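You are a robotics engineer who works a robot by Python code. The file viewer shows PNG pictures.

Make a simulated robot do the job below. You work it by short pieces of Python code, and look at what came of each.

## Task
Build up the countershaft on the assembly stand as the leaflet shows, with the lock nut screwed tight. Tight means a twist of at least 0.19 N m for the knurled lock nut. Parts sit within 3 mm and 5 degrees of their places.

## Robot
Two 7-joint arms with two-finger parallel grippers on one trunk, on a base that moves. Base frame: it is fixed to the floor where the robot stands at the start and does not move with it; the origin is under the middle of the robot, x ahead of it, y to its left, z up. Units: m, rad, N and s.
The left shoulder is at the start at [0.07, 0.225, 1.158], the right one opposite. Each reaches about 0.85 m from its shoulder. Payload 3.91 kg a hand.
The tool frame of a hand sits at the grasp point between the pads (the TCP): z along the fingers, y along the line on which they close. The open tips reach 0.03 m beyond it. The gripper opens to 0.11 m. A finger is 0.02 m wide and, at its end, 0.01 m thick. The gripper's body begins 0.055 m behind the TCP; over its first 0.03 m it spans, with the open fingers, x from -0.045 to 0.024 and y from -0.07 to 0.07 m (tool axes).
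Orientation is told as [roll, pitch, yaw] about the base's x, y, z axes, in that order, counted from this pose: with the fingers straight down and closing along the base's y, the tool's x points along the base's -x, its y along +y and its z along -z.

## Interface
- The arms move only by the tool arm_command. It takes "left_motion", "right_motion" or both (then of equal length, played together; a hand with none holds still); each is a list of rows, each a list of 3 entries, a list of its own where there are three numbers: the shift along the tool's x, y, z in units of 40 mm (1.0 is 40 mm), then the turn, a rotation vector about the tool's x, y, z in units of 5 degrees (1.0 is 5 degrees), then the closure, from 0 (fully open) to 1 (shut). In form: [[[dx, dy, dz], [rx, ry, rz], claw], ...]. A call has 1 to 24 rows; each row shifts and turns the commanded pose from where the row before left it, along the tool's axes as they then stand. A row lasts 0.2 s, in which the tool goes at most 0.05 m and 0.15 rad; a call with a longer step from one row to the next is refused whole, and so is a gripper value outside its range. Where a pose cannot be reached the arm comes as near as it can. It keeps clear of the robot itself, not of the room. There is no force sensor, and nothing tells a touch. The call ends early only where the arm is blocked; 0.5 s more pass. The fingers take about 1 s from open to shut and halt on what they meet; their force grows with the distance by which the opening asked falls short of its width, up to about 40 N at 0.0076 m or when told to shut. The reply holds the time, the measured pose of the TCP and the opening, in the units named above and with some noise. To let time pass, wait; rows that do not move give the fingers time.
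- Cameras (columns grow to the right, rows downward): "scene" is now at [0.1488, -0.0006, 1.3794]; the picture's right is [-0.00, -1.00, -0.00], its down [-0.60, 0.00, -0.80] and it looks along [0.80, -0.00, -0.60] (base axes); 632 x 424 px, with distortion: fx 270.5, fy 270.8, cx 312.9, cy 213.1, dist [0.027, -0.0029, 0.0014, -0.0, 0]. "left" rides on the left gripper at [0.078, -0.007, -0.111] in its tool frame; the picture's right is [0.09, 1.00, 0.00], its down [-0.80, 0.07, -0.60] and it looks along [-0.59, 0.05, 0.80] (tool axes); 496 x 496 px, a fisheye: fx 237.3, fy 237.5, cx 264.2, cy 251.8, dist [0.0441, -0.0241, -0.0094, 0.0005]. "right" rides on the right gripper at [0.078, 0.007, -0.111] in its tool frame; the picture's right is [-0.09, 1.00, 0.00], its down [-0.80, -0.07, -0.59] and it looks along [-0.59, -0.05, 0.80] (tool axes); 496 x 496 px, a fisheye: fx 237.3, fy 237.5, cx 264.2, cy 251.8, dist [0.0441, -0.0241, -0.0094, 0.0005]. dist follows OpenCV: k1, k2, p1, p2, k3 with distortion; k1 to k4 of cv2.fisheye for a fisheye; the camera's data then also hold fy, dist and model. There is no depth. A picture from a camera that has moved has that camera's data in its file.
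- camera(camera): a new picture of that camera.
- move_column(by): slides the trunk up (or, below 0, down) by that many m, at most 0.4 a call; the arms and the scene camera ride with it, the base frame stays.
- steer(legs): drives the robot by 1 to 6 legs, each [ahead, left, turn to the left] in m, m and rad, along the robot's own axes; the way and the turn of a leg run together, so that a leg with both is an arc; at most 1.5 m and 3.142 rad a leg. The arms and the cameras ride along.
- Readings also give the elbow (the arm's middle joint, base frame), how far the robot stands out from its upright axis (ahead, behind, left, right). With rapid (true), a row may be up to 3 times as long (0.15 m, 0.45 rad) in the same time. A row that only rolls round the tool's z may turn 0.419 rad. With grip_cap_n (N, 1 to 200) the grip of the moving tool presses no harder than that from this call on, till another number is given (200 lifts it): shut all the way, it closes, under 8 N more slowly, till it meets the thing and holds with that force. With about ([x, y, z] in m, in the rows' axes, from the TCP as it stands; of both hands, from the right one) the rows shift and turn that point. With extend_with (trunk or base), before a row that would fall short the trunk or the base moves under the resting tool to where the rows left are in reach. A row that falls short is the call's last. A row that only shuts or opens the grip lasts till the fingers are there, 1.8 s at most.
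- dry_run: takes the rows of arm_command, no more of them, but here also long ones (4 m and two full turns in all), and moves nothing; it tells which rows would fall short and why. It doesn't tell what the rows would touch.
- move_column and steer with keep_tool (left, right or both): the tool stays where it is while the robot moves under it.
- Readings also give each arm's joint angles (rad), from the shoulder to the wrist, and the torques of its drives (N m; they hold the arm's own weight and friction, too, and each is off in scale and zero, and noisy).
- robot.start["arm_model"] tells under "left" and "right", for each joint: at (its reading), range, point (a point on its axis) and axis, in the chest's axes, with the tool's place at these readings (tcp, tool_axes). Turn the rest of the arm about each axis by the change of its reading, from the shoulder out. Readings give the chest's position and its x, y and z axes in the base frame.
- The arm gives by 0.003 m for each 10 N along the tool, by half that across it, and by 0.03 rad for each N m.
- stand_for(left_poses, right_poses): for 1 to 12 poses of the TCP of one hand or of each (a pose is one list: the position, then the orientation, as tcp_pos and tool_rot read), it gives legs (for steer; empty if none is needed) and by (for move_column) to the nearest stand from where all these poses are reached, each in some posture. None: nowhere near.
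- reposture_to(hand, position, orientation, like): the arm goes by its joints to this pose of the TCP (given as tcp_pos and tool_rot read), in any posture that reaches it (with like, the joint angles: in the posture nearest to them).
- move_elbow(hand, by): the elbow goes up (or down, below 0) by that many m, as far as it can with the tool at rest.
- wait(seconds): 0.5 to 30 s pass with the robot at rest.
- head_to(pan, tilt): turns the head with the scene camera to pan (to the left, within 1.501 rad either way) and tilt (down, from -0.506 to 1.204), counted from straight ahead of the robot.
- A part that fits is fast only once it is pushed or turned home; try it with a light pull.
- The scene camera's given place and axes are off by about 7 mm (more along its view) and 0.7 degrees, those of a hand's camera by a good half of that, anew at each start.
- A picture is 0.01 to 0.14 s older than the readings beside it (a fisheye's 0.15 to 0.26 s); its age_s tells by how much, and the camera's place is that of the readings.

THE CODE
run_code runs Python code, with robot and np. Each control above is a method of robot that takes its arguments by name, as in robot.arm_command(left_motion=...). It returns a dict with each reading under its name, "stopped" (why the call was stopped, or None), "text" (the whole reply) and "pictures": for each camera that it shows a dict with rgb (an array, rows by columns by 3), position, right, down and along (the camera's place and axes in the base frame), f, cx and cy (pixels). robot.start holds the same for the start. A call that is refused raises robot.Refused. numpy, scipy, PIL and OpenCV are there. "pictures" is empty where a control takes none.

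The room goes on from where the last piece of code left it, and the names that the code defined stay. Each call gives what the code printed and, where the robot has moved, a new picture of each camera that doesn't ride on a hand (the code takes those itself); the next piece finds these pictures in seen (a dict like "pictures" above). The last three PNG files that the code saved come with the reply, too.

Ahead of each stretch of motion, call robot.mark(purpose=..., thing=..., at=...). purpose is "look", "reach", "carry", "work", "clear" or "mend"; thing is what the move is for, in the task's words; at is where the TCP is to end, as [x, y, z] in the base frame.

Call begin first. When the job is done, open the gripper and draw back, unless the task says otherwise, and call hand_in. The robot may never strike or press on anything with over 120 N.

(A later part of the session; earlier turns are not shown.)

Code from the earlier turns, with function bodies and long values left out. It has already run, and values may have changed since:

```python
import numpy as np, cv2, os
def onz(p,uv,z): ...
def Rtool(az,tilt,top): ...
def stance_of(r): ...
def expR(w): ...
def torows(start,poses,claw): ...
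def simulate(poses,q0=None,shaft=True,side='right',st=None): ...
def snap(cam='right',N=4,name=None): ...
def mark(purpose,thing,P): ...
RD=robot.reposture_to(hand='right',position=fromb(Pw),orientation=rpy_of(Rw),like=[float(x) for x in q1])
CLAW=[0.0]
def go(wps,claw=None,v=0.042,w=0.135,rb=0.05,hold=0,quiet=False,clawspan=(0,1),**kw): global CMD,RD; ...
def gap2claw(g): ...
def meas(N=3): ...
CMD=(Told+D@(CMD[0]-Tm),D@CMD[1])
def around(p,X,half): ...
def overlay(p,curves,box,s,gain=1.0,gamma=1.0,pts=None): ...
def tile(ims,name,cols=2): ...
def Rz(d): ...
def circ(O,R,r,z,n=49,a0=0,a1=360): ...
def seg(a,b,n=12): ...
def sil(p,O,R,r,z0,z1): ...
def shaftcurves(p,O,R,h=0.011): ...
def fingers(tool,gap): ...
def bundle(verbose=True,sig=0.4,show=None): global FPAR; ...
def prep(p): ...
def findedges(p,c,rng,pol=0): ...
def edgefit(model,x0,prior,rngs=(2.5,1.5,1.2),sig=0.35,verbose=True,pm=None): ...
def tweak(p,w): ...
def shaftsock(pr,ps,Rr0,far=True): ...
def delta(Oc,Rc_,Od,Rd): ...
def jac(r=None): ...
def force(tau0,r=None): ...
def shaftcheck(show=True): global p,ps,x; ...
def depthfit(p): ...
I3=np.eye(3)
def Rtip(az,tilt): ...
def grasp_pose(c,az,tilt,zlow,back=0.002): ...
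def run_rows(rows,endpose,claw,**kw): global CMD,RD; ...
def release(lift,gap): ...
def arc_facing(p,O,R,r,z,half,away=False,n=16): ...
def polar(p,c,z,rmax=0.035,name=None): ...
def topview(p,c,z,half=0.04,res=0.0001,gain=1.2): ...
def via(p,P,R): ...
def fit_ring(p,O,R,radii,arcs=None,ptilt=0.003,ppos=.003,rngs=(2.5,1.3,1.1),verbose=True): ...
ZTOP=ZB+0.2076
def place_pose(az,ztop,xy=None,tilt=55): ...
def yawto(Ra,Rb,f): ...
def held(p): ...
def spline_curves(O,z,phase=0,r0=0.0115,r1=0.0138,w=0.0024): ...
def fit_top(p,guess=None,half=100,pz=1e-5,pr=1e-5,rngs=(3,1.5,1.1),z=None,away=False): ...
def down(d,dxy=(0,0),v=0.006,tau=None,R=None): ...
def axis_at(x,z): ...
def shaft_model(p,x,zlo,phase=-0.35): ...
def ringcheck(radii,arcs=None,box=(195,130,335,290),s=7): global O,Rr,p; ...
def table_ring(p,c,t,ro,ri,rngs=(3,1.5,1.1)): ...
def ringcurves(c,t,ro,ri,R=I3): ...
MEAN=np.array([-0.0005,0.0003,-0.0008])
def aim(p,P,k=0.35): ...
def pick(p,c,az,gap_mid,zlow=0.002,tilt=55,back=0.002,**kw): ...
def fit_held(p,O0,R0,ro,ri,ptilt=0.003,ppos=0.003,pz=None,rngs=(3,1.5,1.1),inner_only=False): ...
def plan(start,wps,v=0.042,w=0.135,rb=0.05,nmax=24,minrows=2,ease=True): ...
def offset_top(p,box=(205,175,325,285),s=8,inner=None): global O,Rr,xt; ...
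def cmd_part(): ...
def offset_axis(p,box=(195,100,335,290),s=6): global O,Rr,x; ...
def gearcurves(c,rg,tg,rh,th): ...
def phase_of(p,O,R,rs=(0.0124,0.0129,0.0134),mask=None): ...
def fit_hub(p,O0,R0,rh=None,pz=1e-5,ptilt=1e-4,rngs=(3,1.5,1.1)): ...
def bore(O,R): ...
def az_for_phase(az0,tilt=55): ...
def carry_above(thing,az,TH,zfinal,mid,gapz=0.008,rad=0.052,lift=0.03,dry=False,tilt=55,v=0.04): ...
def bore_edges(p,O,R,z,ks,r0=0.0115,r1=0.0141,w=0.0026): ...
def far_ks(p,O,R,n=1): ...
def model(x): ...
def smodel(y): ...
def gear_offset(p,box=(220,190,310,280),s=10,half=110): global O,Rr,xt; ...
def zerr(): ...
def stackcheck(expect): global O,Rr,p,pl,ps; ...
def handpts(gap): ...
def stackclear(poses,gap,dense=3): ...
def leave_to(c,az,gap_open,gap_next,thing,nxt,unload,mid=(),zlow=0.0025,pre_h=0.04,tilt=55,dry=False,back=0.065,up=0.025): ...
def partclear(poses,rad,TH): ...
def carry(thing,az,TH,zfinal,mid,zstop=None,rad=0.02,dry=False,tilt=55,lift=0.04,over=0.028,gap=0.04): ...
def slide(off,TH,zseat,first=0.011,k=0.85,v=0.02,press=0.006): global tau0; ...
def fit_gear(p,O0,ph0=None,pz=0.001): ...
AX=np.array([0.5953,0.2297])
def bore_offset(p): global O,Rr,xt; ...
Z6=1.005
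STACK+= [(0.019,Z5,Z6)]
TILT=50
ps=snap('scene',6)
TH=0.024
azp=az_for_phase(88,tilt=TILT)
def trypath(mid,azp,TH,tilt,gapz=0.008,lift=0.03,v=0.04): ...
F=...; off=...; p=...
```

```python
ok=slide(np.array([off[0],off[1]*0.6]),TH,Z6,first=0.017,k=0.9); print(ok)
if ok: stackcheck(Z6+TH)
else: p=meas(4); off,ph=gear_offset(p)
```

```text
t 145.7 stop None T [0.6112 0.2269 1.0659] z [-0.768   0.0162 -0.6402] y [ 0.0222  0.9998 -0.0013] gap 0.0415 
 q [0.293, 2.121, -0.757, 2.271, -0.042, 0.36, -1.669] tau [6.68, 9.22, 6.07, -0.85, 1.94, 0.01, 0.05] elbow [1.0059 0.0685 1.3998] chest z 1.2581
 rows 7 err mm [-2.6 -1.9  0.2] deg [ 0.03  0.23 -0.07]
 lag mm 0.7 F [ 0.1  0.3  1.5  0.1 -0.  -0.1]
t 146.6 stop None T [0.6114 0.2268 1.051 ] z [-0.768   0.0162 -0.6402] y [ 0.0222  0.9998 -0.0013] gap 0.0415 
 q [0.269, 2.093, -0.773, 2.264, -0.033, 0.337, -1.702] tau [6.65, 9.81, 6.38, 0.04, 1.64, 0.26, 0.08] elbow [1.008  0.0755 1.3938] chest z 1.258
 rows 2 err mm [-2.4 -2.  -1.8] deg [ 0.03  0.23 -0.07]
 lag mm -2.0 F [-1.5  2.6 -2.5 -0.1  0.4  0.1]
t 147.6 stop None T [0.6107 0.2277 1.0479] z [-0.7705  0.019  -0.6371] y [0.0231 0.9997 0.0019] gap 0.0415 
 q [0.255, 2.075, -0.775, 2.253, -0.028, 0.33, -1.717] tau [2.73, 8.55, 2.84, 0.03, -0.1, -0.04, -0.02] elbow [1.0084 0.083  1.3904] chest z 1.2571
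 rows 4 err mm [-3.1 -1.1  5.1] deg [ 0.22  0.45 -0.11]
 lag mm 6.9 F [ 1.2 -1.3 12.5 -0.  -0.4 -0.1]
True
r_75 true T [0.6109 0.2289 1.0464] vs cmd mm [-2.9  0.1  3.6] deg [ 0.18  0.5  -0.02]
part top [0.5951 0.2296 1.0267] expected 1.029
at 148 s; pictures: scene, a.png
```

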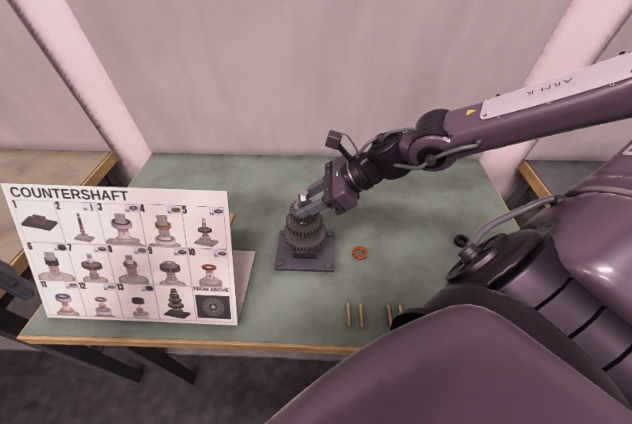

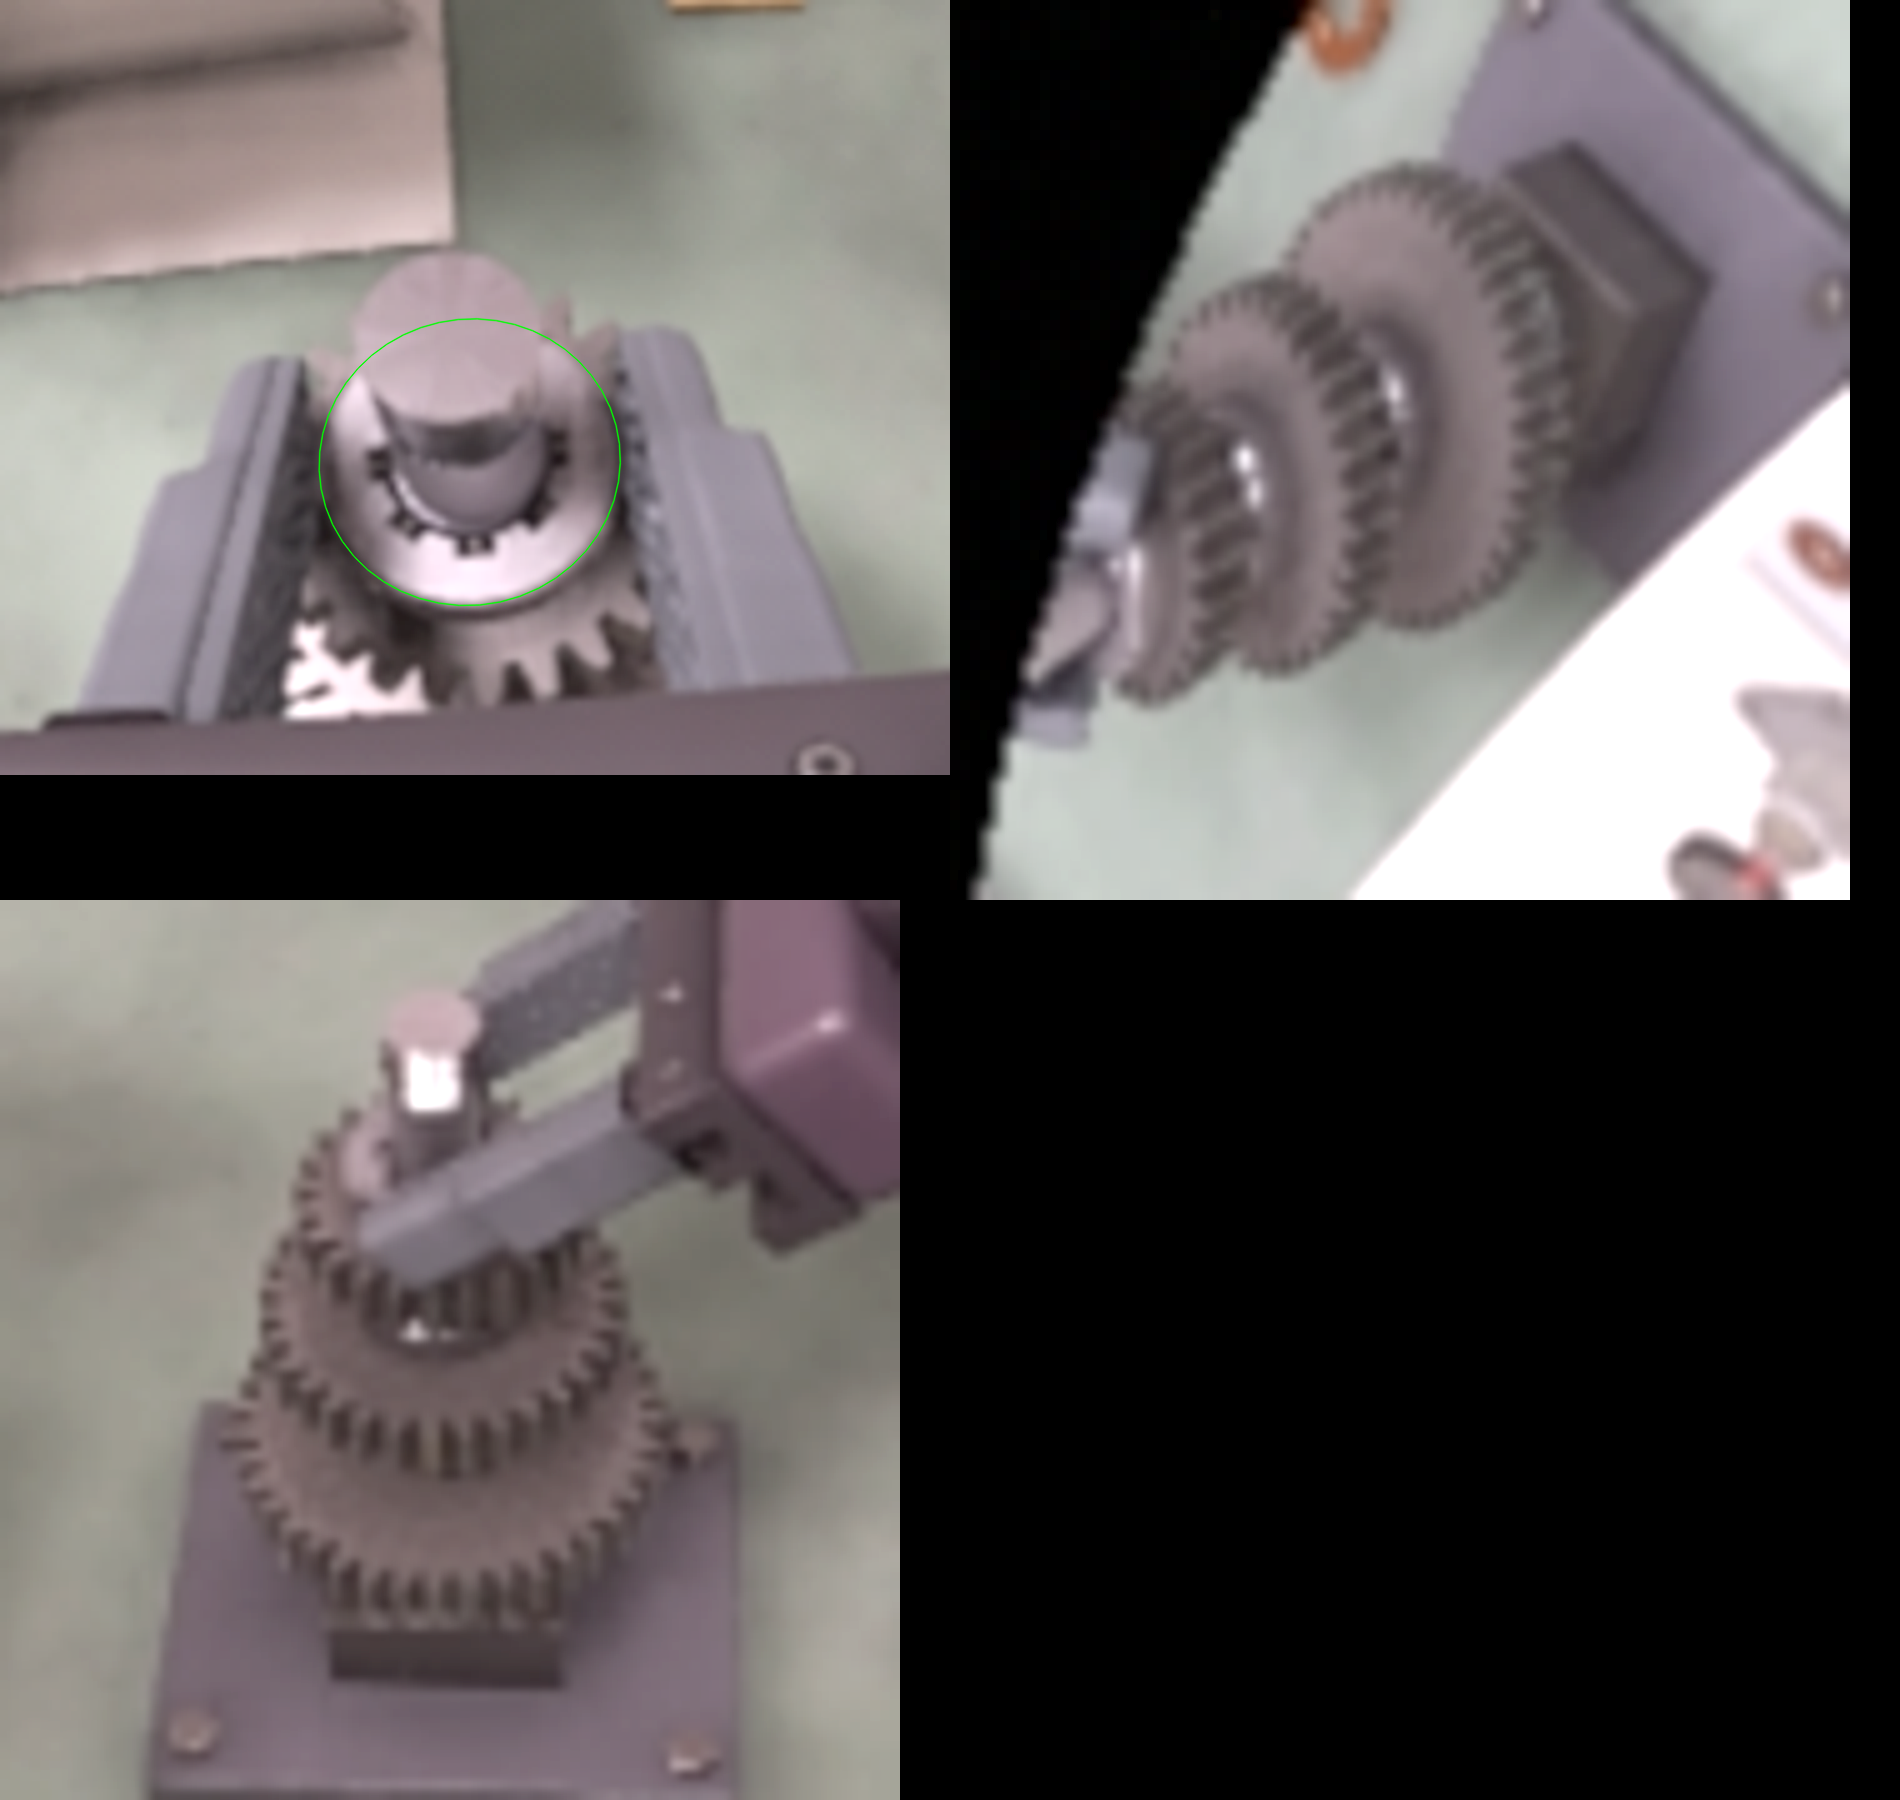

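```python
Z7=1.0275
STACK+= [(0.032,Z7-0.024,Z7-0.009),(0.021,Z7-0.01,Z7)]
print(robot.start['arm_model']['right']['range']); print(stance_of(RD)); print(RD['text'])
```

```text
[[-1.15192, 2.96706], [-0.40143, 2.56563], [-2.56563, 2.56563], [0.03491, 2.51327], [-1.46608, 1.46608], [-2.00713, 2.00713], [-3.00197, 3.00197]]
(array([ 0.6765, -0.29  ,  1.2571]), array([[-0.6785, -0.7346, -0.0013],
       [ 0.7346, -0.6785,  0.0022],
       [-0.0025,  0.0005,  1.    ]]))
time_s: 147.6
left_tcp_pos: [0.9715, -0.3406, 1.1906]
left_tool_rot: [0.001, 0.003, 1.743]
left_finger_gap: 0.1098
left_joint angles: [2.461, 0.607, -2.063, 1.854, -1.456, 0.693, 2.674]
left_joint torques: [12.9, -2.8, 5.38, -4.56, 0.17, 0.06, -0.07]
left_elbow: [0.7922, -0.5794, 1.4537]
right_tcp_pos: [1.438, -0.2774, 1.0479]
right_tool_rot: [0.003, 0.88, -0.595]
right_finger_gap: 0.0415
right_joint angles: [0.255, 2.075, -0.775, 2.253, -0.028, 0.33, -1.717]
right_joint torques: [2.73, 8.55, 2.84, 0.03, -0.1, -0.04, -0.02]
right_elbow: [1.6933, -0.6149, 1.3904]
right joints allow a turn about the tool's z of: [4.887, -1.396]
trunk travel left (down, up): [-0.753, 0.187]
robot x, y, heading: [1.2165, -0.7531, 1.737]
stands out: [0.496, 0.265, 0.456, 0.567]
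chest position: [1.212, -0.7478, 1.2571]
chest axes: [[-0.1706, 0.9853, -0.0025], [-0.9853, -0.1706, 0.0005], [0.0001, 0.0026, 1.0]]
head pan, tilt: [-0.702, 0.852]
at 148 s; pictures: none, as the robot has not moved
```

```python
RNG=np.array(robot.start['arm_model']['right']['range'])
st0=stance_of(RD); q0=np.array(RD['right_joint angles'])
def margin(q): return np.minimum(q-RNG[:,0],RNG[:,1]-q)
def solve_to(P,R,st,qs,start=None):
    poses=plan(start or CMD,[(np.array(P),R)]); sim=simulate(poses+[poses[-1]]*6,q0=qs,st=st); return sim
for dz in (0,0.06,0.10,0.14,0.18):
    st=(st0[0]+[0,0,dz],st0[1]); print('== dz',dz)
    for nm,P,az_ in [('copper',(0.74,0.228,0.878),45),('top',(*AX,1.125),45),('top',(*AX,1.125),90),('seat',(*AX,1.06),90),('washer',(0.96,0.16,0.878),45),('nut',(1.017,0.27,0.878),45)]:
        sim=solve_to(P,Rtool(az_,0,1),st,q0,start=(CMD[0]+[0,0,dz],CMD[1])); q=sim[-1,4:]
        print(nm,az_,'err %.4f'%sim[-1,0],np.round(q,2),'margin',np.round(margin(q)[:6].min(),2),'clear',np.round(sim[-1,1:4],3))
```

```text
== dz 0
copper 45 err 0.0000 [-0.7   1.86  0.12  2.02 -0.94 -0.04 -1.05] margin 0.46 clear [0.213 0.061 0.171]
top 45 err 0.0000 [-0.39  2.44  0.43  1.97 -1.09  0.66 -0.67] margin 0.12 clear [0.104 0.091 0.347]
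top 90 err 0.0000 [-0.38  2.46  0.41  1.98 -1.06  0.67 -1.45] margin 0.1 clear [0.123 0.091 0.347]
seat 90 err 0.0000 [-0.53  2.42  0.4   2.   -0.97  0.51 -1.41] margin 0.15 clear [0.07  0.027 0.347]
washer 45 err 0.0000 [ 0.09  2.19 -1.34  2.15 -0.28  0.06 -1.49] margin 0.37 clear [0.389 0.267 0.171]
nut 45 err 0.0000 [ 0.    2.06 -1.19  1.71 -0.36  0.35 -1.56] margin 0.51 clear [0.389 0.336 0.171]
== dz 0.06
copper 45 err 0.0000 [ 0.06  1.3  -0.47  1.84 -1.25 -0.37 -1.33] margin 0.22 clear [0.213 0.061 0.171]
top 45 err 0.0000 [-0.54  2.39  0.44  2.   -1.02  0.5  -0.64] margin 0.18 clear [0.104 0.091 0.407]
top 90 err 0.0000 [-0.52  2.42  0.4   2.   -0.98  0.52 -1.41] margin 0.15 clear [0.123 0.091 0.407]
seat 90 err 0.0000 [-0.7   2.39  0.41  1.99 -0.91  0.36 -1.4 ] margin 0.18 clear [0.07  0.027 0.353]
washer 45 err 0.0000 [ 0.    1.99 -1.31  2.02 -0.24 -0.02 -1.5 ] margin 0.5 clear [0.412 0.267 0.171]
nut 45 err 0.0000 [-0.05  1.88 -1.16  1.59 -0.36  0.29 -1.59] margin 0.69 clear [0.412 0.336 0.171]
== dz 0.1
copper 45 err 0.0000 [ 0.08  1.23 -0.56  1.74 -1.16 -0.41 -1.42] margin 0.31 clear [0.213 0.061 0.171]
top 45 err 0.0000 [-0.65  2.37  0.45  1.99 -0.98  0.4  -0.63] margin 0.2 clear [0.104 0.091 0.418]
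top 90 err 0.0000 [-0.63  2.4   0.41  2.   -0.94  0.42 -1.4 ] margin 0.17 clear [0.123 0.091 0.418]
seat 90 err 0.0000 [-0.83  2.39  0.43  1.96 -0.86  0.28 -1.4 ] margin 0.18 clear [0.07  0.027 0.353]
washer 45 err 0.0000 [-0.04  1.85 -1.29  1.91 -0.23 -0.05 -1.52] margin 0.6 clear [0.416 0.267 0.171]
nut 45 err 0.0000 [-0.07  1.75 -1.13  1.49 -0.38  0.25 -1.63] margin 0.82 clear [0.431 0.336 0.171]
== dz 0.14
copper 45 err 0.0000 [ 0.1   1.15 -0.63  1.63 -1.07 -0.44 -1.51] margin 0.39 clear [0.213 0.061 0.171]
top 45 err 0.0000 [-0.77  2.36  0.46  1.97 -0.93  0.32 -0.63] margin 0.21 clear [0.104 0.091 0.418]
top 90 err 0.0000 [-0.75  2.39  0.42  1.98 -0.89  0.33 -1.4 ] margin 0.18 clear [0.123 0.091 0.418]
seat 90 err 0.0000 [-0.95  2.4   0.43  1.91 -0.8   0.21 -1.4 ] margin 0.17 clear [0.07  0.027 0.353]
washer 45 err 0.0000 [-0.07  1.71 -1.27  1.8  -0.23 -0.08 -1.55] margin 0.72 clear [0.416 0.267 0.171]
nut 45 err 0.0000 [-0.07  1.61 -1.11  1.36 -0.41  0.23 -1.69] margin 0.95 clear [0.452 0.336 0.171]
== dz 0.18
copper 45 err 0.0000 [ 0.12  1.07 -0.69  1.5  -0.99 -0.46 -1.61] margin 0.48 clear [0.213 0.061 0.171]
top 45 err 0.0000 [-0.89  2.36  0.46  1.94 -0.87  0.24 -0.63] margin 0.2 clear [0.104 0.091 0.418]
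top 90 err 0.0000 [-0.87  2.39  0.43  1.94 -0.84  0.25 -1.4 ] margin 0.18 clear [0.123 0.091 0.418]
seat 90 err 0.0000 [-1.08  2.43  0.44  1.85 -0.73  0.16 -1.4 ] margin 0.07 clear [0.07  0.027 0.353]
washer 45 err 0.0000 [-0.08  1.58 -1.25  1.67 -0.24 -0.08 -1.59] margin 0.85 clear [0.416 0.267 0.171]
nut 45 err 0.0000 [-0.04  1.47 -1.1   1.22 -0.45  0.22 -1.77] margin 1.02 clear [0.475 0.336 0.171]
at 148 s; pictures: none, as the robot has not moved
```

```python
HL=0.847
def vpose(c,az,ztip): return np.array([c[0],c[1],ztip+0.03]),Rtool(az,0,1)
def leave_v(c,az,gap_open,gap_next,thing,nxt,unload,mid,pre_h=0.03,dry=False,then=None,v=0.042):
    start=(CMD[0]+[0,0,unload],CMD[1]); Pg,Rg=vpose(c,az,HL); pre=Pg+[0,0,pre_h]
    wps=[(np.array(m[0]),yawto(CMD[1],Rg,m[1])) for m in mid]+[(pre,Rg)]
    poses=plan(start,wps,v=v); sim=simulate(poses+[(Pg,Rg)]); sc_=stackclear([start]+poses+[(Pg,Rg)],max(gap_open,gap_next))
    print('rows',len(poses),'ik err',sim[:,0].max(),'clear leaflet/shaft/table',sim[:,1:4].min(0),'stack mm',sc_,'end q',sim[-1,4:])
    t=robot.dry_run(right_motion=torows(CMD,poses+[(Pg,Rg)]+(then or []),0.3)[:24])['text']; print(t)
    if dry or 'every row' not in t or sim[:,1:4].min()<0.01 or sc_[1:].min()<5: return None
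    mark('clear',thing,wps[0][0]); release([0,0,unload],gap_open)
    mark('reach',nxt,Pg); go(wps,claw=gap2claw(gap_next),clawspan=(0.4,1),v=v)
    return meas(4)
c=np.array([0.741,0.228])
for az in (45,70,20):
    Rg=Rtool(az,0,1)
    then=[(np.array([0.74,0.228,1.0]),Rg),(np.array([0.70,0.228,1.11]),Rg),(np.r_[AX,1.125],Rg),(np.r_[AX,1.058],Rg)]
    leave_v(c,az,0.056,0.058,'small gear','copper washer',0.004,[(CMD[0]+[0.065,0,0.022],0.1),((0.74,0.228,1.01),0.8)],dry=True,then=then)
```

```text
rows 11 ik err 6.300383489279367e-08 clear leaflet/shaft/table [0.1954 0.0615 0.17  ] stack mm [ 3 16 36 42 47 54 57 61 59 45 35 32] end q [-0.6717  2.0293 -0.0243  2.0389 -0.7582  0.0213 -0.9759]
every row is in reach
rows 10 ik err 4.381507176085498e-08 clear leaflet/shaft/table [0.1934 0.0344 0.17  ] stack mm [ 3 16 37 46 56 63 69 48 23 18  7] end q [-0.6774  2.1026 -0.0684  2.0457 -0.6799  0.0451 -1.3758]
every row is in reach
rows 13 ik err 6.842313709674556e-08 clear leaflet/shaft/table [0.1951 0.051  0.17  ] stack mm [ 3 15 36 39 40 42 46 50 51 54 44 27 17 13] end q [-0.6742  1.946   0.034   2.0304 -0.8457 -0.0088 -0.5795]
every row is in reach
at 148 s; pictures: scene
```

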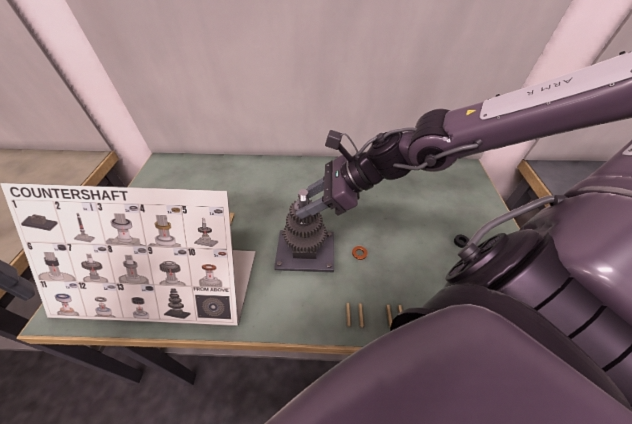

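```python
az=45
p=leave_v(c,az,0.056,0.058,'small gear','copper washer',0.004,[(CMD[0]+[0.065,0,0.022],0.1),((0.742,0.228,1.01),0.8)])
if p is not None:
    cc=np.r_[c[:2],HL]
    tile([overlay(p,[],(0,0,496,496),2,1.1,0.9),overlay(p,ringcurves(cc,0.003,0.019,0.0105),around(p,cc,45),10,1.1,0.9)],'a.png')
```

```text
rows 11 ik err 6.353262765788987e-08 clear leaflet/shaft/table [0.1954 0.0615 0.17  ] stack mm [ 3 16 36 42 47 55 58 63 60 46 35 32] end q [-0.6716  2.0276 -0.0232  2.0387 -0.7599  0.0208 -0.9767]
every row is in reach
t 149.1 stop None T [0.6126 0.2272 1.0461] z [-0.7675  0.0128 -0.641 ] y [ 0.0204  0.9998 -0.0045] gap 0.0567 
 q [0.257, 2.079, -0.77, 2.253, -0.038, 0.335, -1.71] tau [5.63, 9.63, 4.8, -0.04, 1.0, -0.22, 0.14] elbow [1.0072 0.0783 1.3912] chest z 1.2569
 rows 2 err mm [-1.2 -1.6 -0.7] deg [-0.16  0.17  0.04]
t 152.1 stop None T [0.7403 0.2274 0.9033] z [-0.0021 -0.0035 -1.    ] y [ 0.7081  0.7061 -0.004 ] gap 0.0633 
 q [-0.515, 2.128, -0.159, 2.11, -0.71, 0.087, -0.923] tau [9.06, 8.78, 4.44, -0.67, 0.01, -0.15, 0.09] elbow [0.9242 0.1535 1.3838] chest z 1.2573
 rows 11 err mm [-0.7 -0.6 -3.7] deg [-0.2   0.12 -0.08]
r_78 true T [0.7381 0.2286 0.9028] vs cmd mm [-2.9  0.6 -4.2] deg [-0.28  0.14 -0.16]
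at 152 s; pictures: scene, a.png
```

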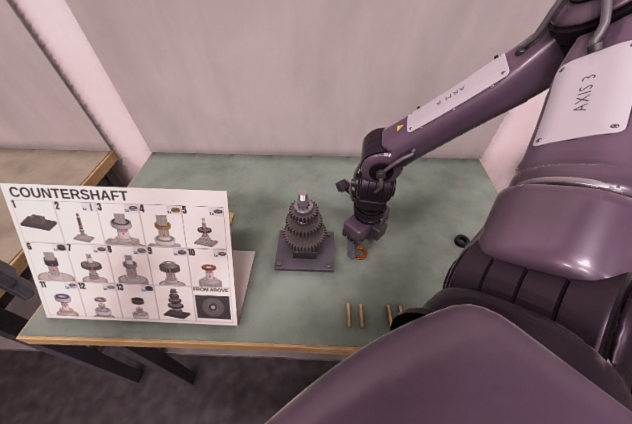

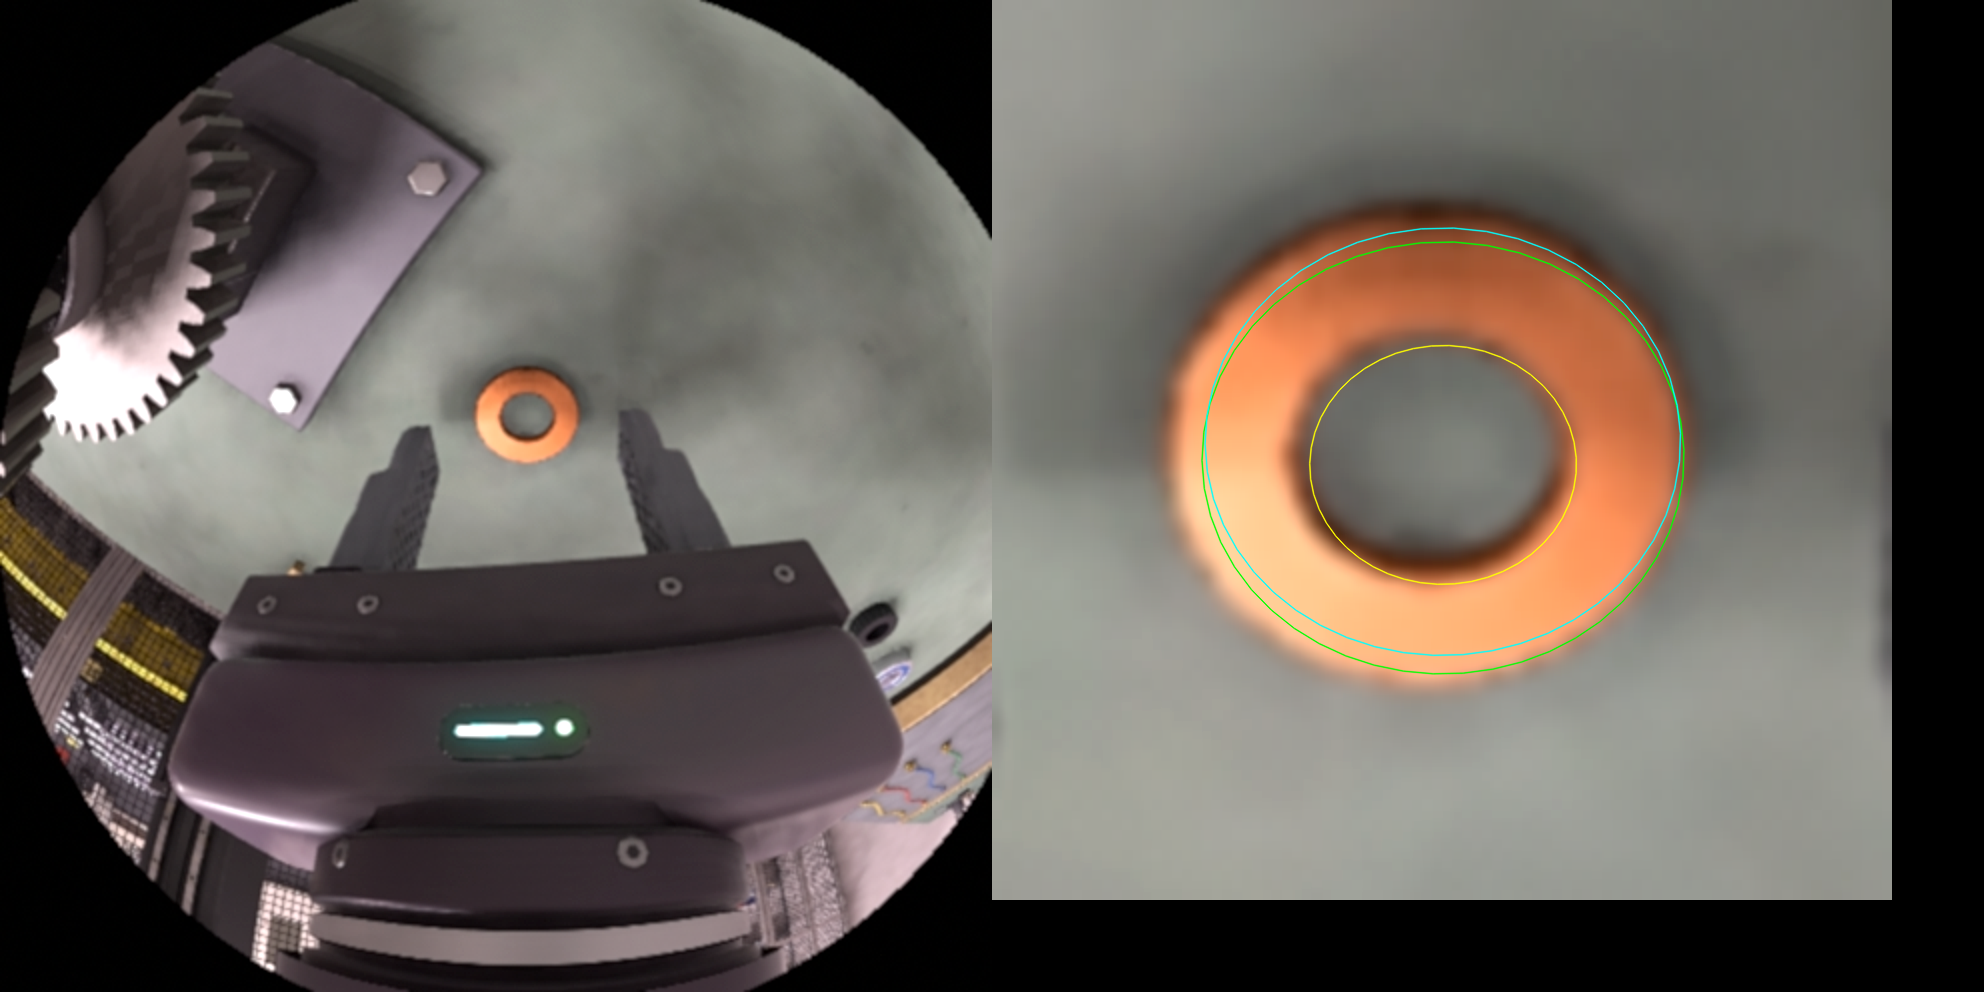

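```python
def fit_washer(p,c,t,ro,ri,pz=1e-5,pr=0.002,pt=0.001,R=I3,ptilt=1e-4,rngs=(3,1.5,1.1)):
    def model(x):
        O=x[:3]; Q=expR([x[6],x[7],0])@R; B=O-Q[:,2]*x[5]
        return [(p,arc_facing(p,O,Q,x[3],0,70,True,24)),(p,arc_facing(p,O,Q,x[4],0,70,False,20)),(p,arc_facing(p,O,Q,x[4],0,60,True,16)),(p,arc_facing(p,B,Q,x[3],0,60,False,20)),(p,arc_facing(p,B,Q,x[4],0,45,True,12)),(p,arc_facing(p,O,Q,x[3],0,50,False,16))]
    x,sd=edgefit(model,np.r_[c,ro,ri,t,0,0],[.003,.003,pz,pr,pr,pt,ptilt,ptilt],rngs=rngs); print(x); return x,[e[1] for e in model(x)]
b=around(p,cc,45); g=np.array(onz(p,np.array([b[0]+(1431-992)/10-.5,b[1]+452/10-.5]),HL+0.003)).ravel()
x,cv=fit_washer(p,g,0.003,0.0205,0.0107)
tile([overlay(p,cv,b,10,1.1,0.9)],'b.png')
xw=x; pw1=p
Pg,Rg=vpose(x,az,HL+0.004); Pc=aim(p,Pg,k=0.5); print(Pg,Pc)
tau0=np.array(RD['right_joint torques'])
go([(Pc+[0,0,0.008],Rg),(Pc,Rg,0.004)],claw=gap2claw(0.052),v=0.012); print(force(tau0))
p=meas(4); x2,cv=fit_washer(p,x[:3],x[5],x[3],x[4],pz=0.003,pr=1e-5)
tile([overlay(p,cv,around(p,x[:3],70),7,1.1,0.9),overlay(p,[],around(p,x[:3],70),7,1.1,0.9)],'a.png')
```

```text
res 0.11/0.20(24) 0.09/0.12(20) -0.10/0.13(16) -0.08/0.16(20) -0.03/0.08(12) -0.03/0.16(16)
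[ 0.7396  0.2278  0.85    0.0199  0.011   0.0002 -0.     -0.    ]
[0.7396 0.2278 0.881 ] [0.7412 0.2273 0.8835]
t 153.6 stop None T [0.7399 0.2259 0.8832] z [-0.0007 -0.0021 -1.    ] y [ 0.7081  0.7062 -0.002 ] gap 0.0524 
 q [-0.621, 2.108, -0.106, 2.079, -0.682, 0.045, -0.929] tau [9.87, 7.37, 4.04, 0.0, 0.04, -0.24, 0.07] elbow [0.9141 0.1665 1.369 ] chest z 1.2573
 rows 5 err mm [-1.3 -1.4 -0.3] deg [-0.12  0.04 -0.08]
[-1.0573  1.7528 -0.3475 -0.3419 -0.3662  0.0001]
r_79 true T [0.7386 0.2277 0.8814] vs cmd mm [-2.6  0.4 -2.1] deg [-0.22  0.04 -0.09]
res 0.05/0.15(24) -0.03/0.14(20) -0.09/0.12(16) -0.05/0.26(20) -0.00/0.10(12) 0.04/0.31(16)
[ 0.7402  0.2283  0.8513  0.0199  0.011   0.0002 -0.     -0.    ]
at 154 s; pictures: scene, b.png, a.png
```

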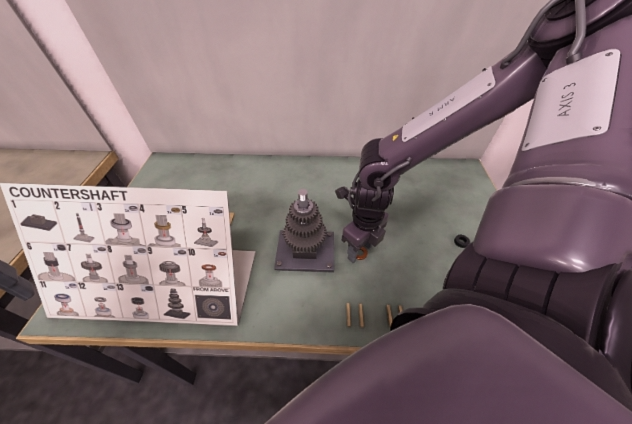

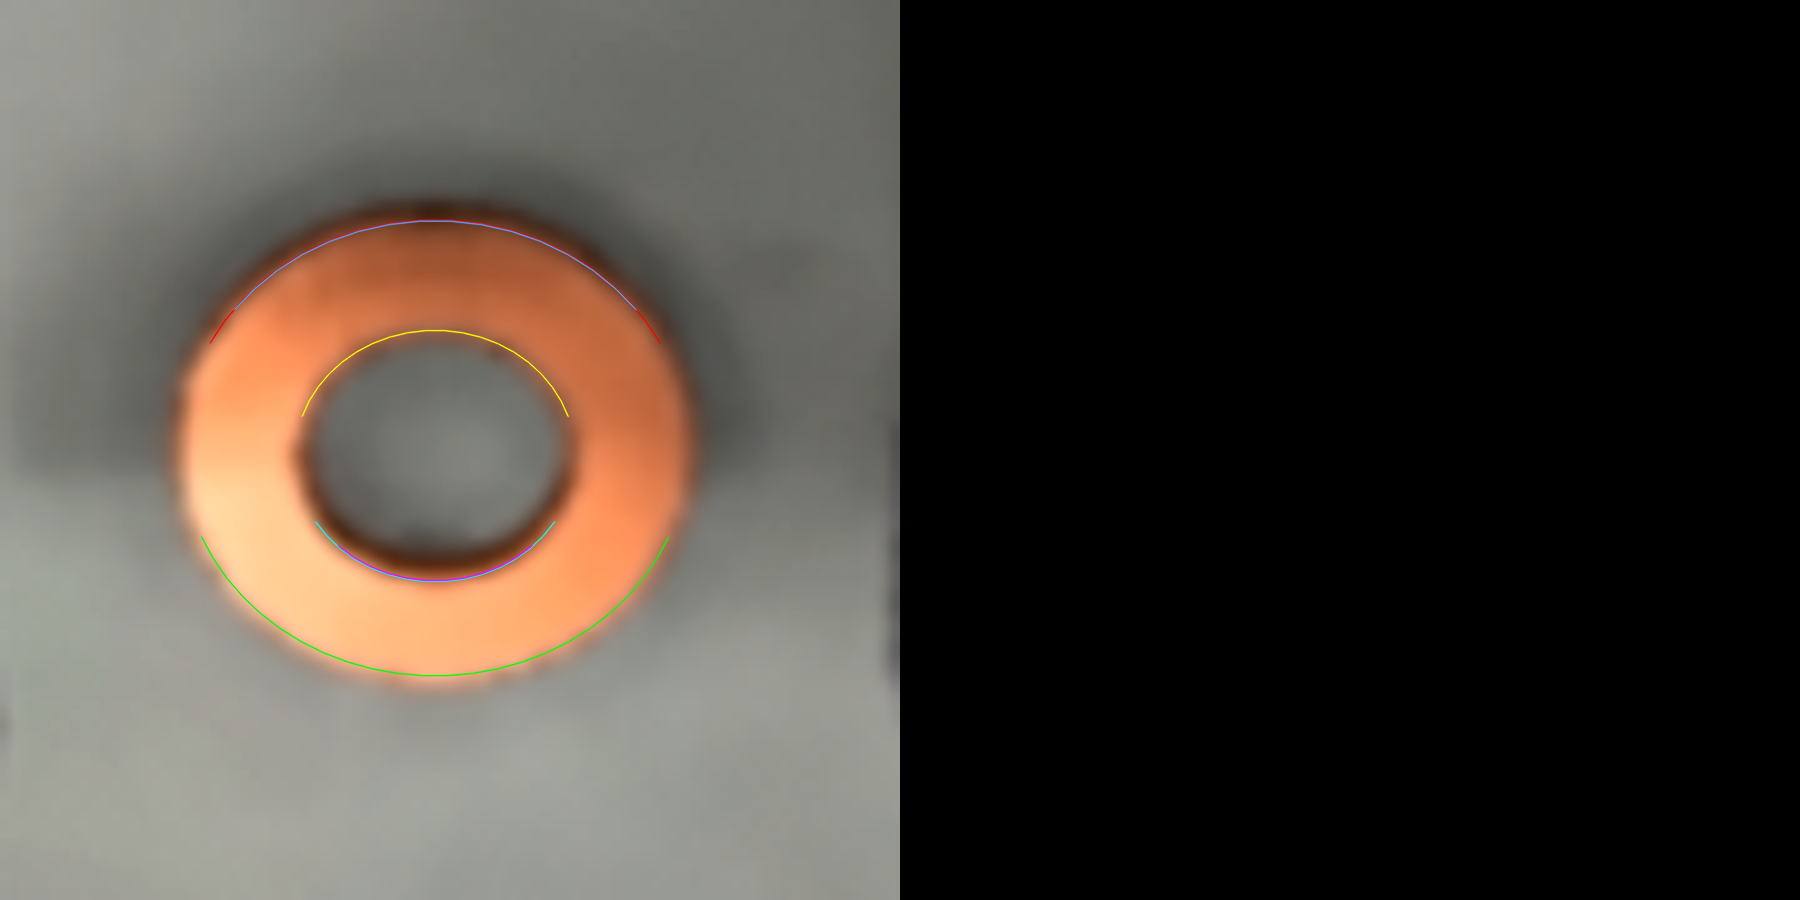

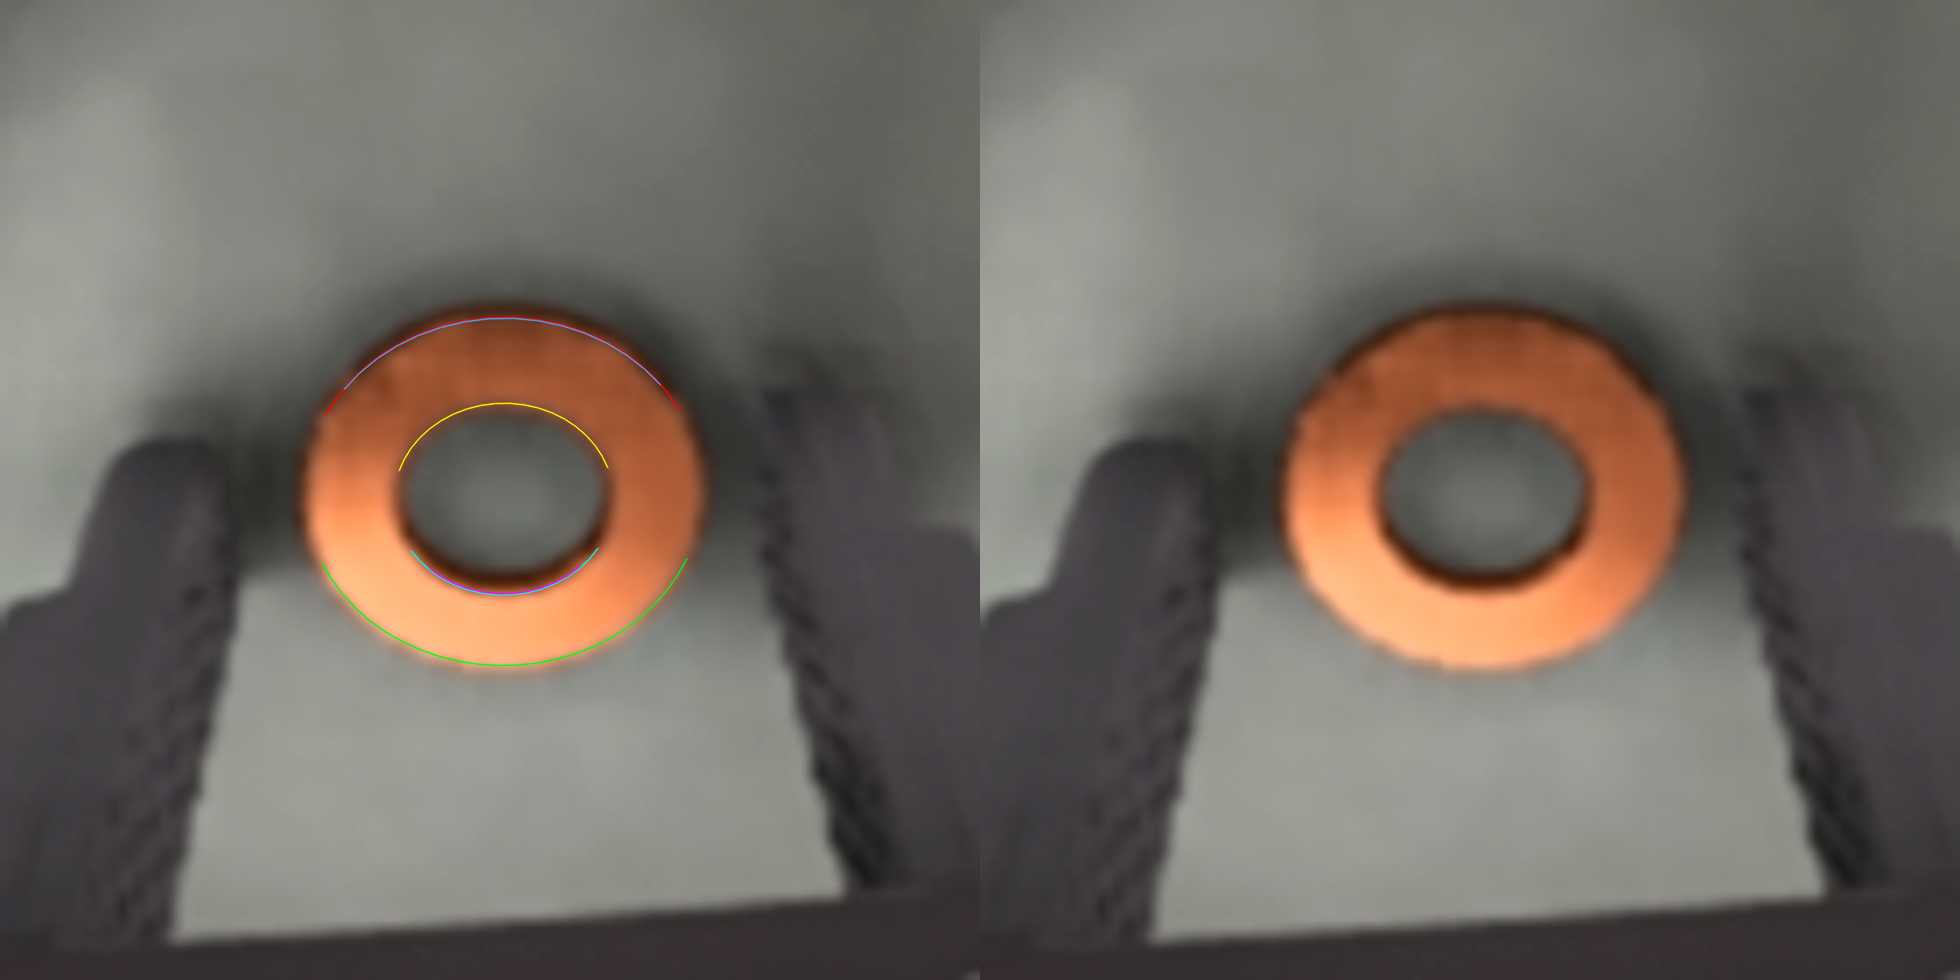

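```python
tau0=np.array(RD['right_joint torques'])
e=(CMD[0]+[0.0010,0.0003,-0.0042],CMD[1]); poses=plan(CMD,[e],v=0.003)
run_rows(torows(CMD,poses,CLAW[0])+[[[0,0,0],[0,0,0],1.0]],e,1.0); print('F',np.round(force(tau0),1))
def fit_wtop(p,O0,R,ro,ri,pz=0.003,pr=1e-5,ptilt=1e-4,rngs=(2.5,1.5,1.1),half=65):
    def model(x):
        O=x[:3]; Q=expR([x[5],x[6],0])@R
        return [(p,arc_facing(p,O,Q,x[3],0,half,True,24)),(p,arc_facing(p,O,Q,x[4],0,85,False,20)),(p,arc_facing(p,O,Q,x[4],0,85,True,20)),(p,arc_facing(p,O,Q,x[3],0,55,False,16))]
    x,sd=edgefit(model,np.r_[O0,ro,ri,0,0],[.003,.003,pz,pr,pr,ptilt,ptilt],rngs=rngs); print(x); return x[:3],expR([x[5],x[6],0])@R,[e[1] for e in model(x)]
RO,RI=0.0199,0.011
p=meas(4); O,Rr,cv=fit_wtop(p,x2[:3],I3,RO,RI); print('tip z',p['tool'][0][2]-0.03)
tile([overlay(p,cv,around(p,O,60),8,1.2,0.85),overlay(p,[],around(p,O,60),8,1.2,0.85)],'a.png')
```

```text
t 155.8 stop None T [0.7407 0.2271 0.8799] z [ 0.0007 -0.005  -1.    ] y [ 0.7088  0.7054 -0.003 ] gap 0.0385 
 q [-0.637, 2.107, -0.101, 2.07, -0.679, 0.047, -0.932] tau [9.98, 7.31, 4.04, -0.49, 0.08, -0.38, 0.05] elbow [0.9139 0.1645 1.3666] chest z 1.2573
 rows 4 err mm [-1.5 -0.5  0.6] deg [-0.28 -0.04 -0.13]
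F [-0.1 -1.1  0.8  0.1 -0.  -0. ]
r_80 true T [0.7392 0.2275 0.8788] vs cmd mm [-3.1 -0.  -0.5] deg [-0.46 -0.06 -0.11]
res 0.05/0.17(24) -0.08/0.15(20) -0.10/0.13(20) 0.07/0.23(16)
[ 0.739   0.2281  0.8518  0.0199  0.011  -0.     -0.    ]
tip z 0.8488338888541098
at 156 s; pictures: scene, a.png
```

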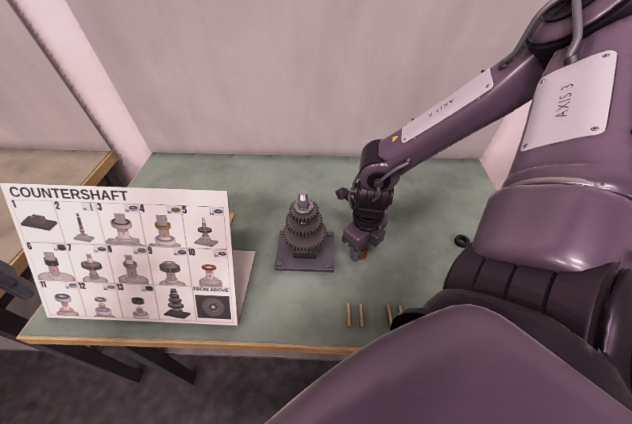

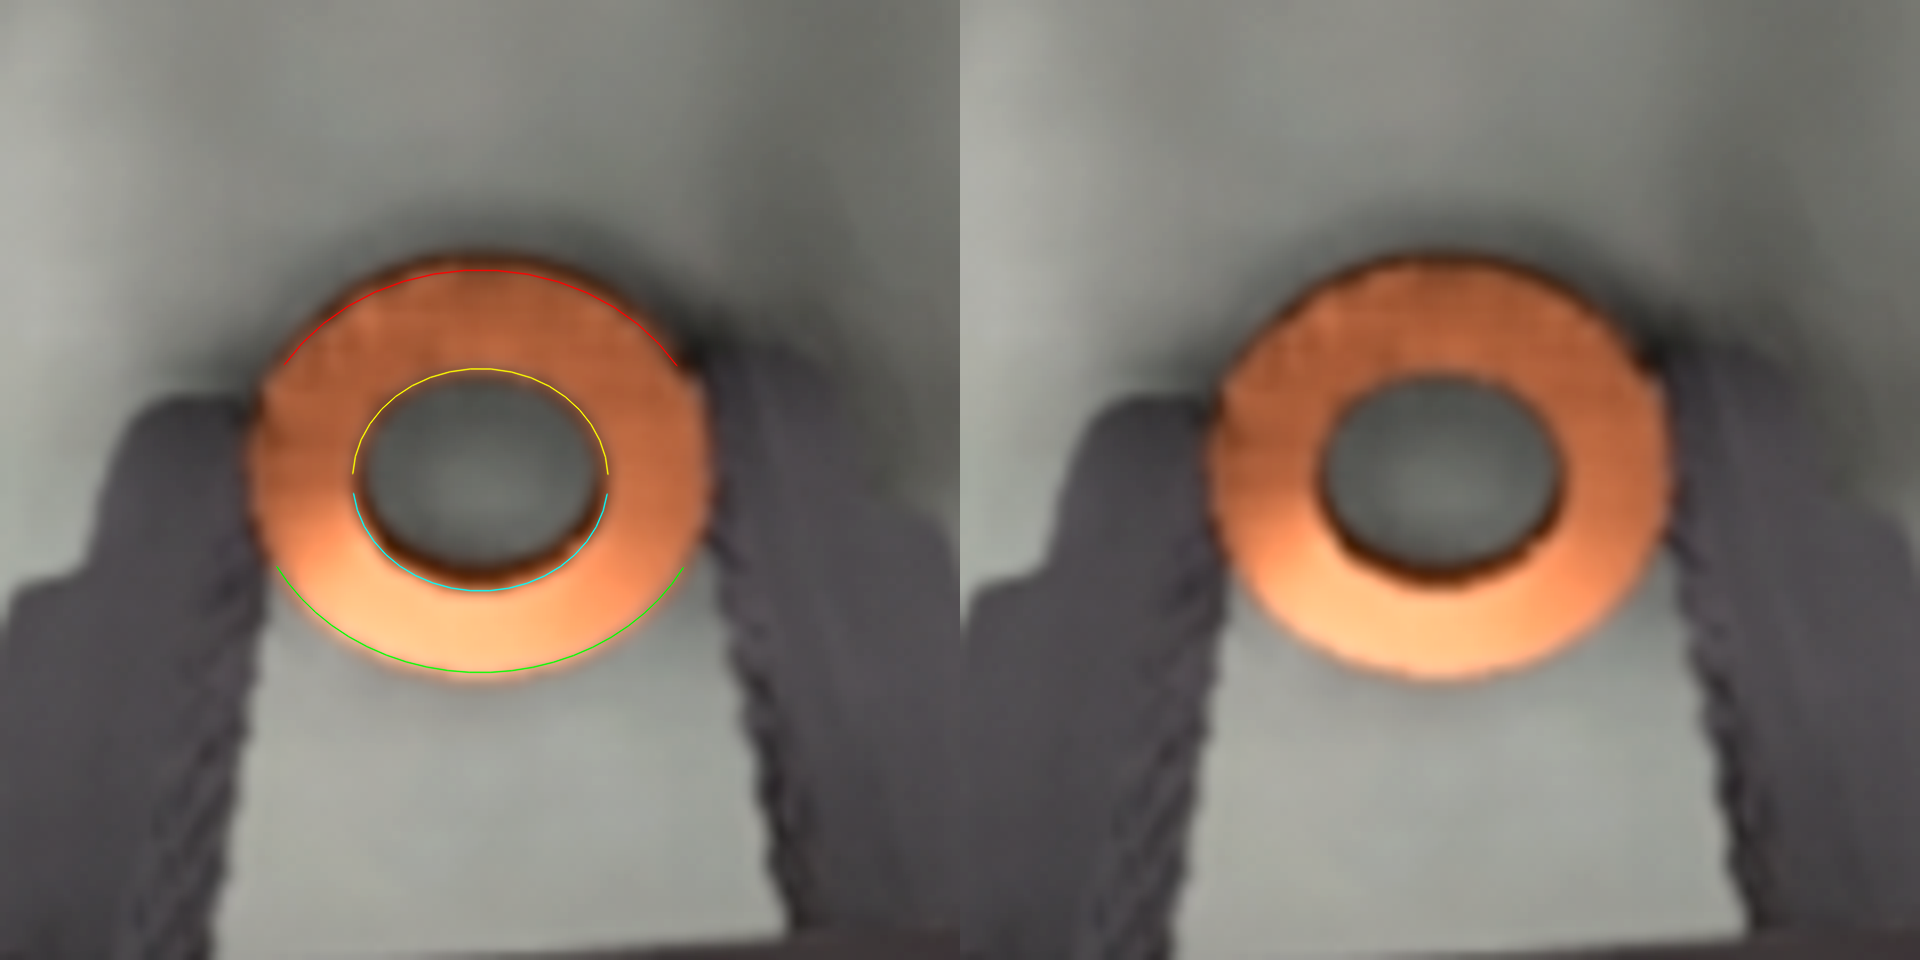

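```python
T,R=p['tool']; HT=R.T@(O-T); HR=R.T@I3; print(HT); TH=0.004
def carry_v(thing,az,TH,zfinal,mid,gapz=0.005,rad=0.02,lift=0.04,dry=False,gap=0.04,tilt=0,v=0.04,over=0.018):
    Pe,Rp=place_pose(az,ZTOP+TH+gapz,tilt=tilt); Pe=Pe-MEAN; Pa=Pe+[0,0,over]
    wps=[(CMD[0]+[0,0,lift],CMD[1])]+[(np.array(m[0]),yawto(CMD[1],Rp,m[1])) for m in mid]+[(Pa,Rp,0.03,0.008),(Pe,Rp,0.008)]
    poses=plan(CMD,wps,v=v); sim=simulate(poses); hc=stackclear([CMD]+poses,gap); pc=partclear([CMD]+poses,rad,TH)
    print('rows',len(poses),'ik err',sim[:,0].max(),'clear',sim[:,1:4].min(0),'end q',sim[-1,4:],'\n hand',hc,'\n part',pc)
    t=robot.dry_run(right_motion=torows(CMD,poses,1)[:24])['text']; print(t)
    if dry or 'every row' not in t or sim[:,1:4].min()<0.005 or pc.min()<10 or hc.min()<8: return None
    mark('carry',thing,place_pose(az,zfinal,tilt=tilt)[0]); go(wps,v=v); return meas(5)
p=carry_v('copper washer',90,TH,Z7+TH,[((0.735,0.228,1.02),0.0),((0.68,0.229,1.125),0.6)])
def look_top(p,s=10,half=45):
    global O,Rr,ps
    O,Rr=held(p); top=np.r_[AX,ZTOP]; box=around(p,O,half); print('part',O,Rr[:,2]); ps=snap('scene',8); bs=around(ps,top,22)
    tile([overlay(p,[circ(O,Rr,RO,0),circ(O,Rr,RI,0),circ(top,I3,0.01,0)],box,s,1.2,0.8),overlay(p,[],box,s,1.3,0.75),overlay(ps,[circ(O,Rr,RO,0),circ(top,I3,0.01,0)],bs,20,1.2,0.85),overlay(ps,[],bs,20,1.2,0.85)],'a.png')
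if p is not None: look_top(p)
```

```text
[0.0007 0.0004 0.027 ]
rows 14 ik err 3.258256804100996e-08 clear [0.1053 0.0615 0.1909] end q [-0.4018  2.471   0.368   2.0005 -0.9952  0.636  -1.4165] 
 hand [33 37 46 53 65 64 63 59 45 31 25 21 15 13] 
 part [ 84  74  70  70  70  65  63  53  36  25  22  19 990 990]
every row is in reach
t 158.9 stop None T [0.5949 0.2277 1.105 ] z [ 0.006  -0.01   -0.9999] y [ 0.0018  0.9999 -0.01  ] gap 0.0385 
 q [-0.469, 2.354, 0.513, 1.995, -1.166, 0.576, -1.468] tau [12.44, 4.67, 5.58, -3.15, 0.15, -0.26, 0.11] elbow [0.8681 0.1363 1.445 ] chest z 1.2595
 rows 14 err mm [-1.4 -1.5  0.1] deg [-0.29  0.02 -0.1 ]
r_81 true T [0.5947 0.2292 1.1038] vs cmd mm [-1.6  0.1 -1.1] deg [-0.4   0.07 -0.03]
part [0.5941 0.2293 1.0768] [0.0013 0.007  1.    ]
at 159 s; pictures: scene, a.png
```

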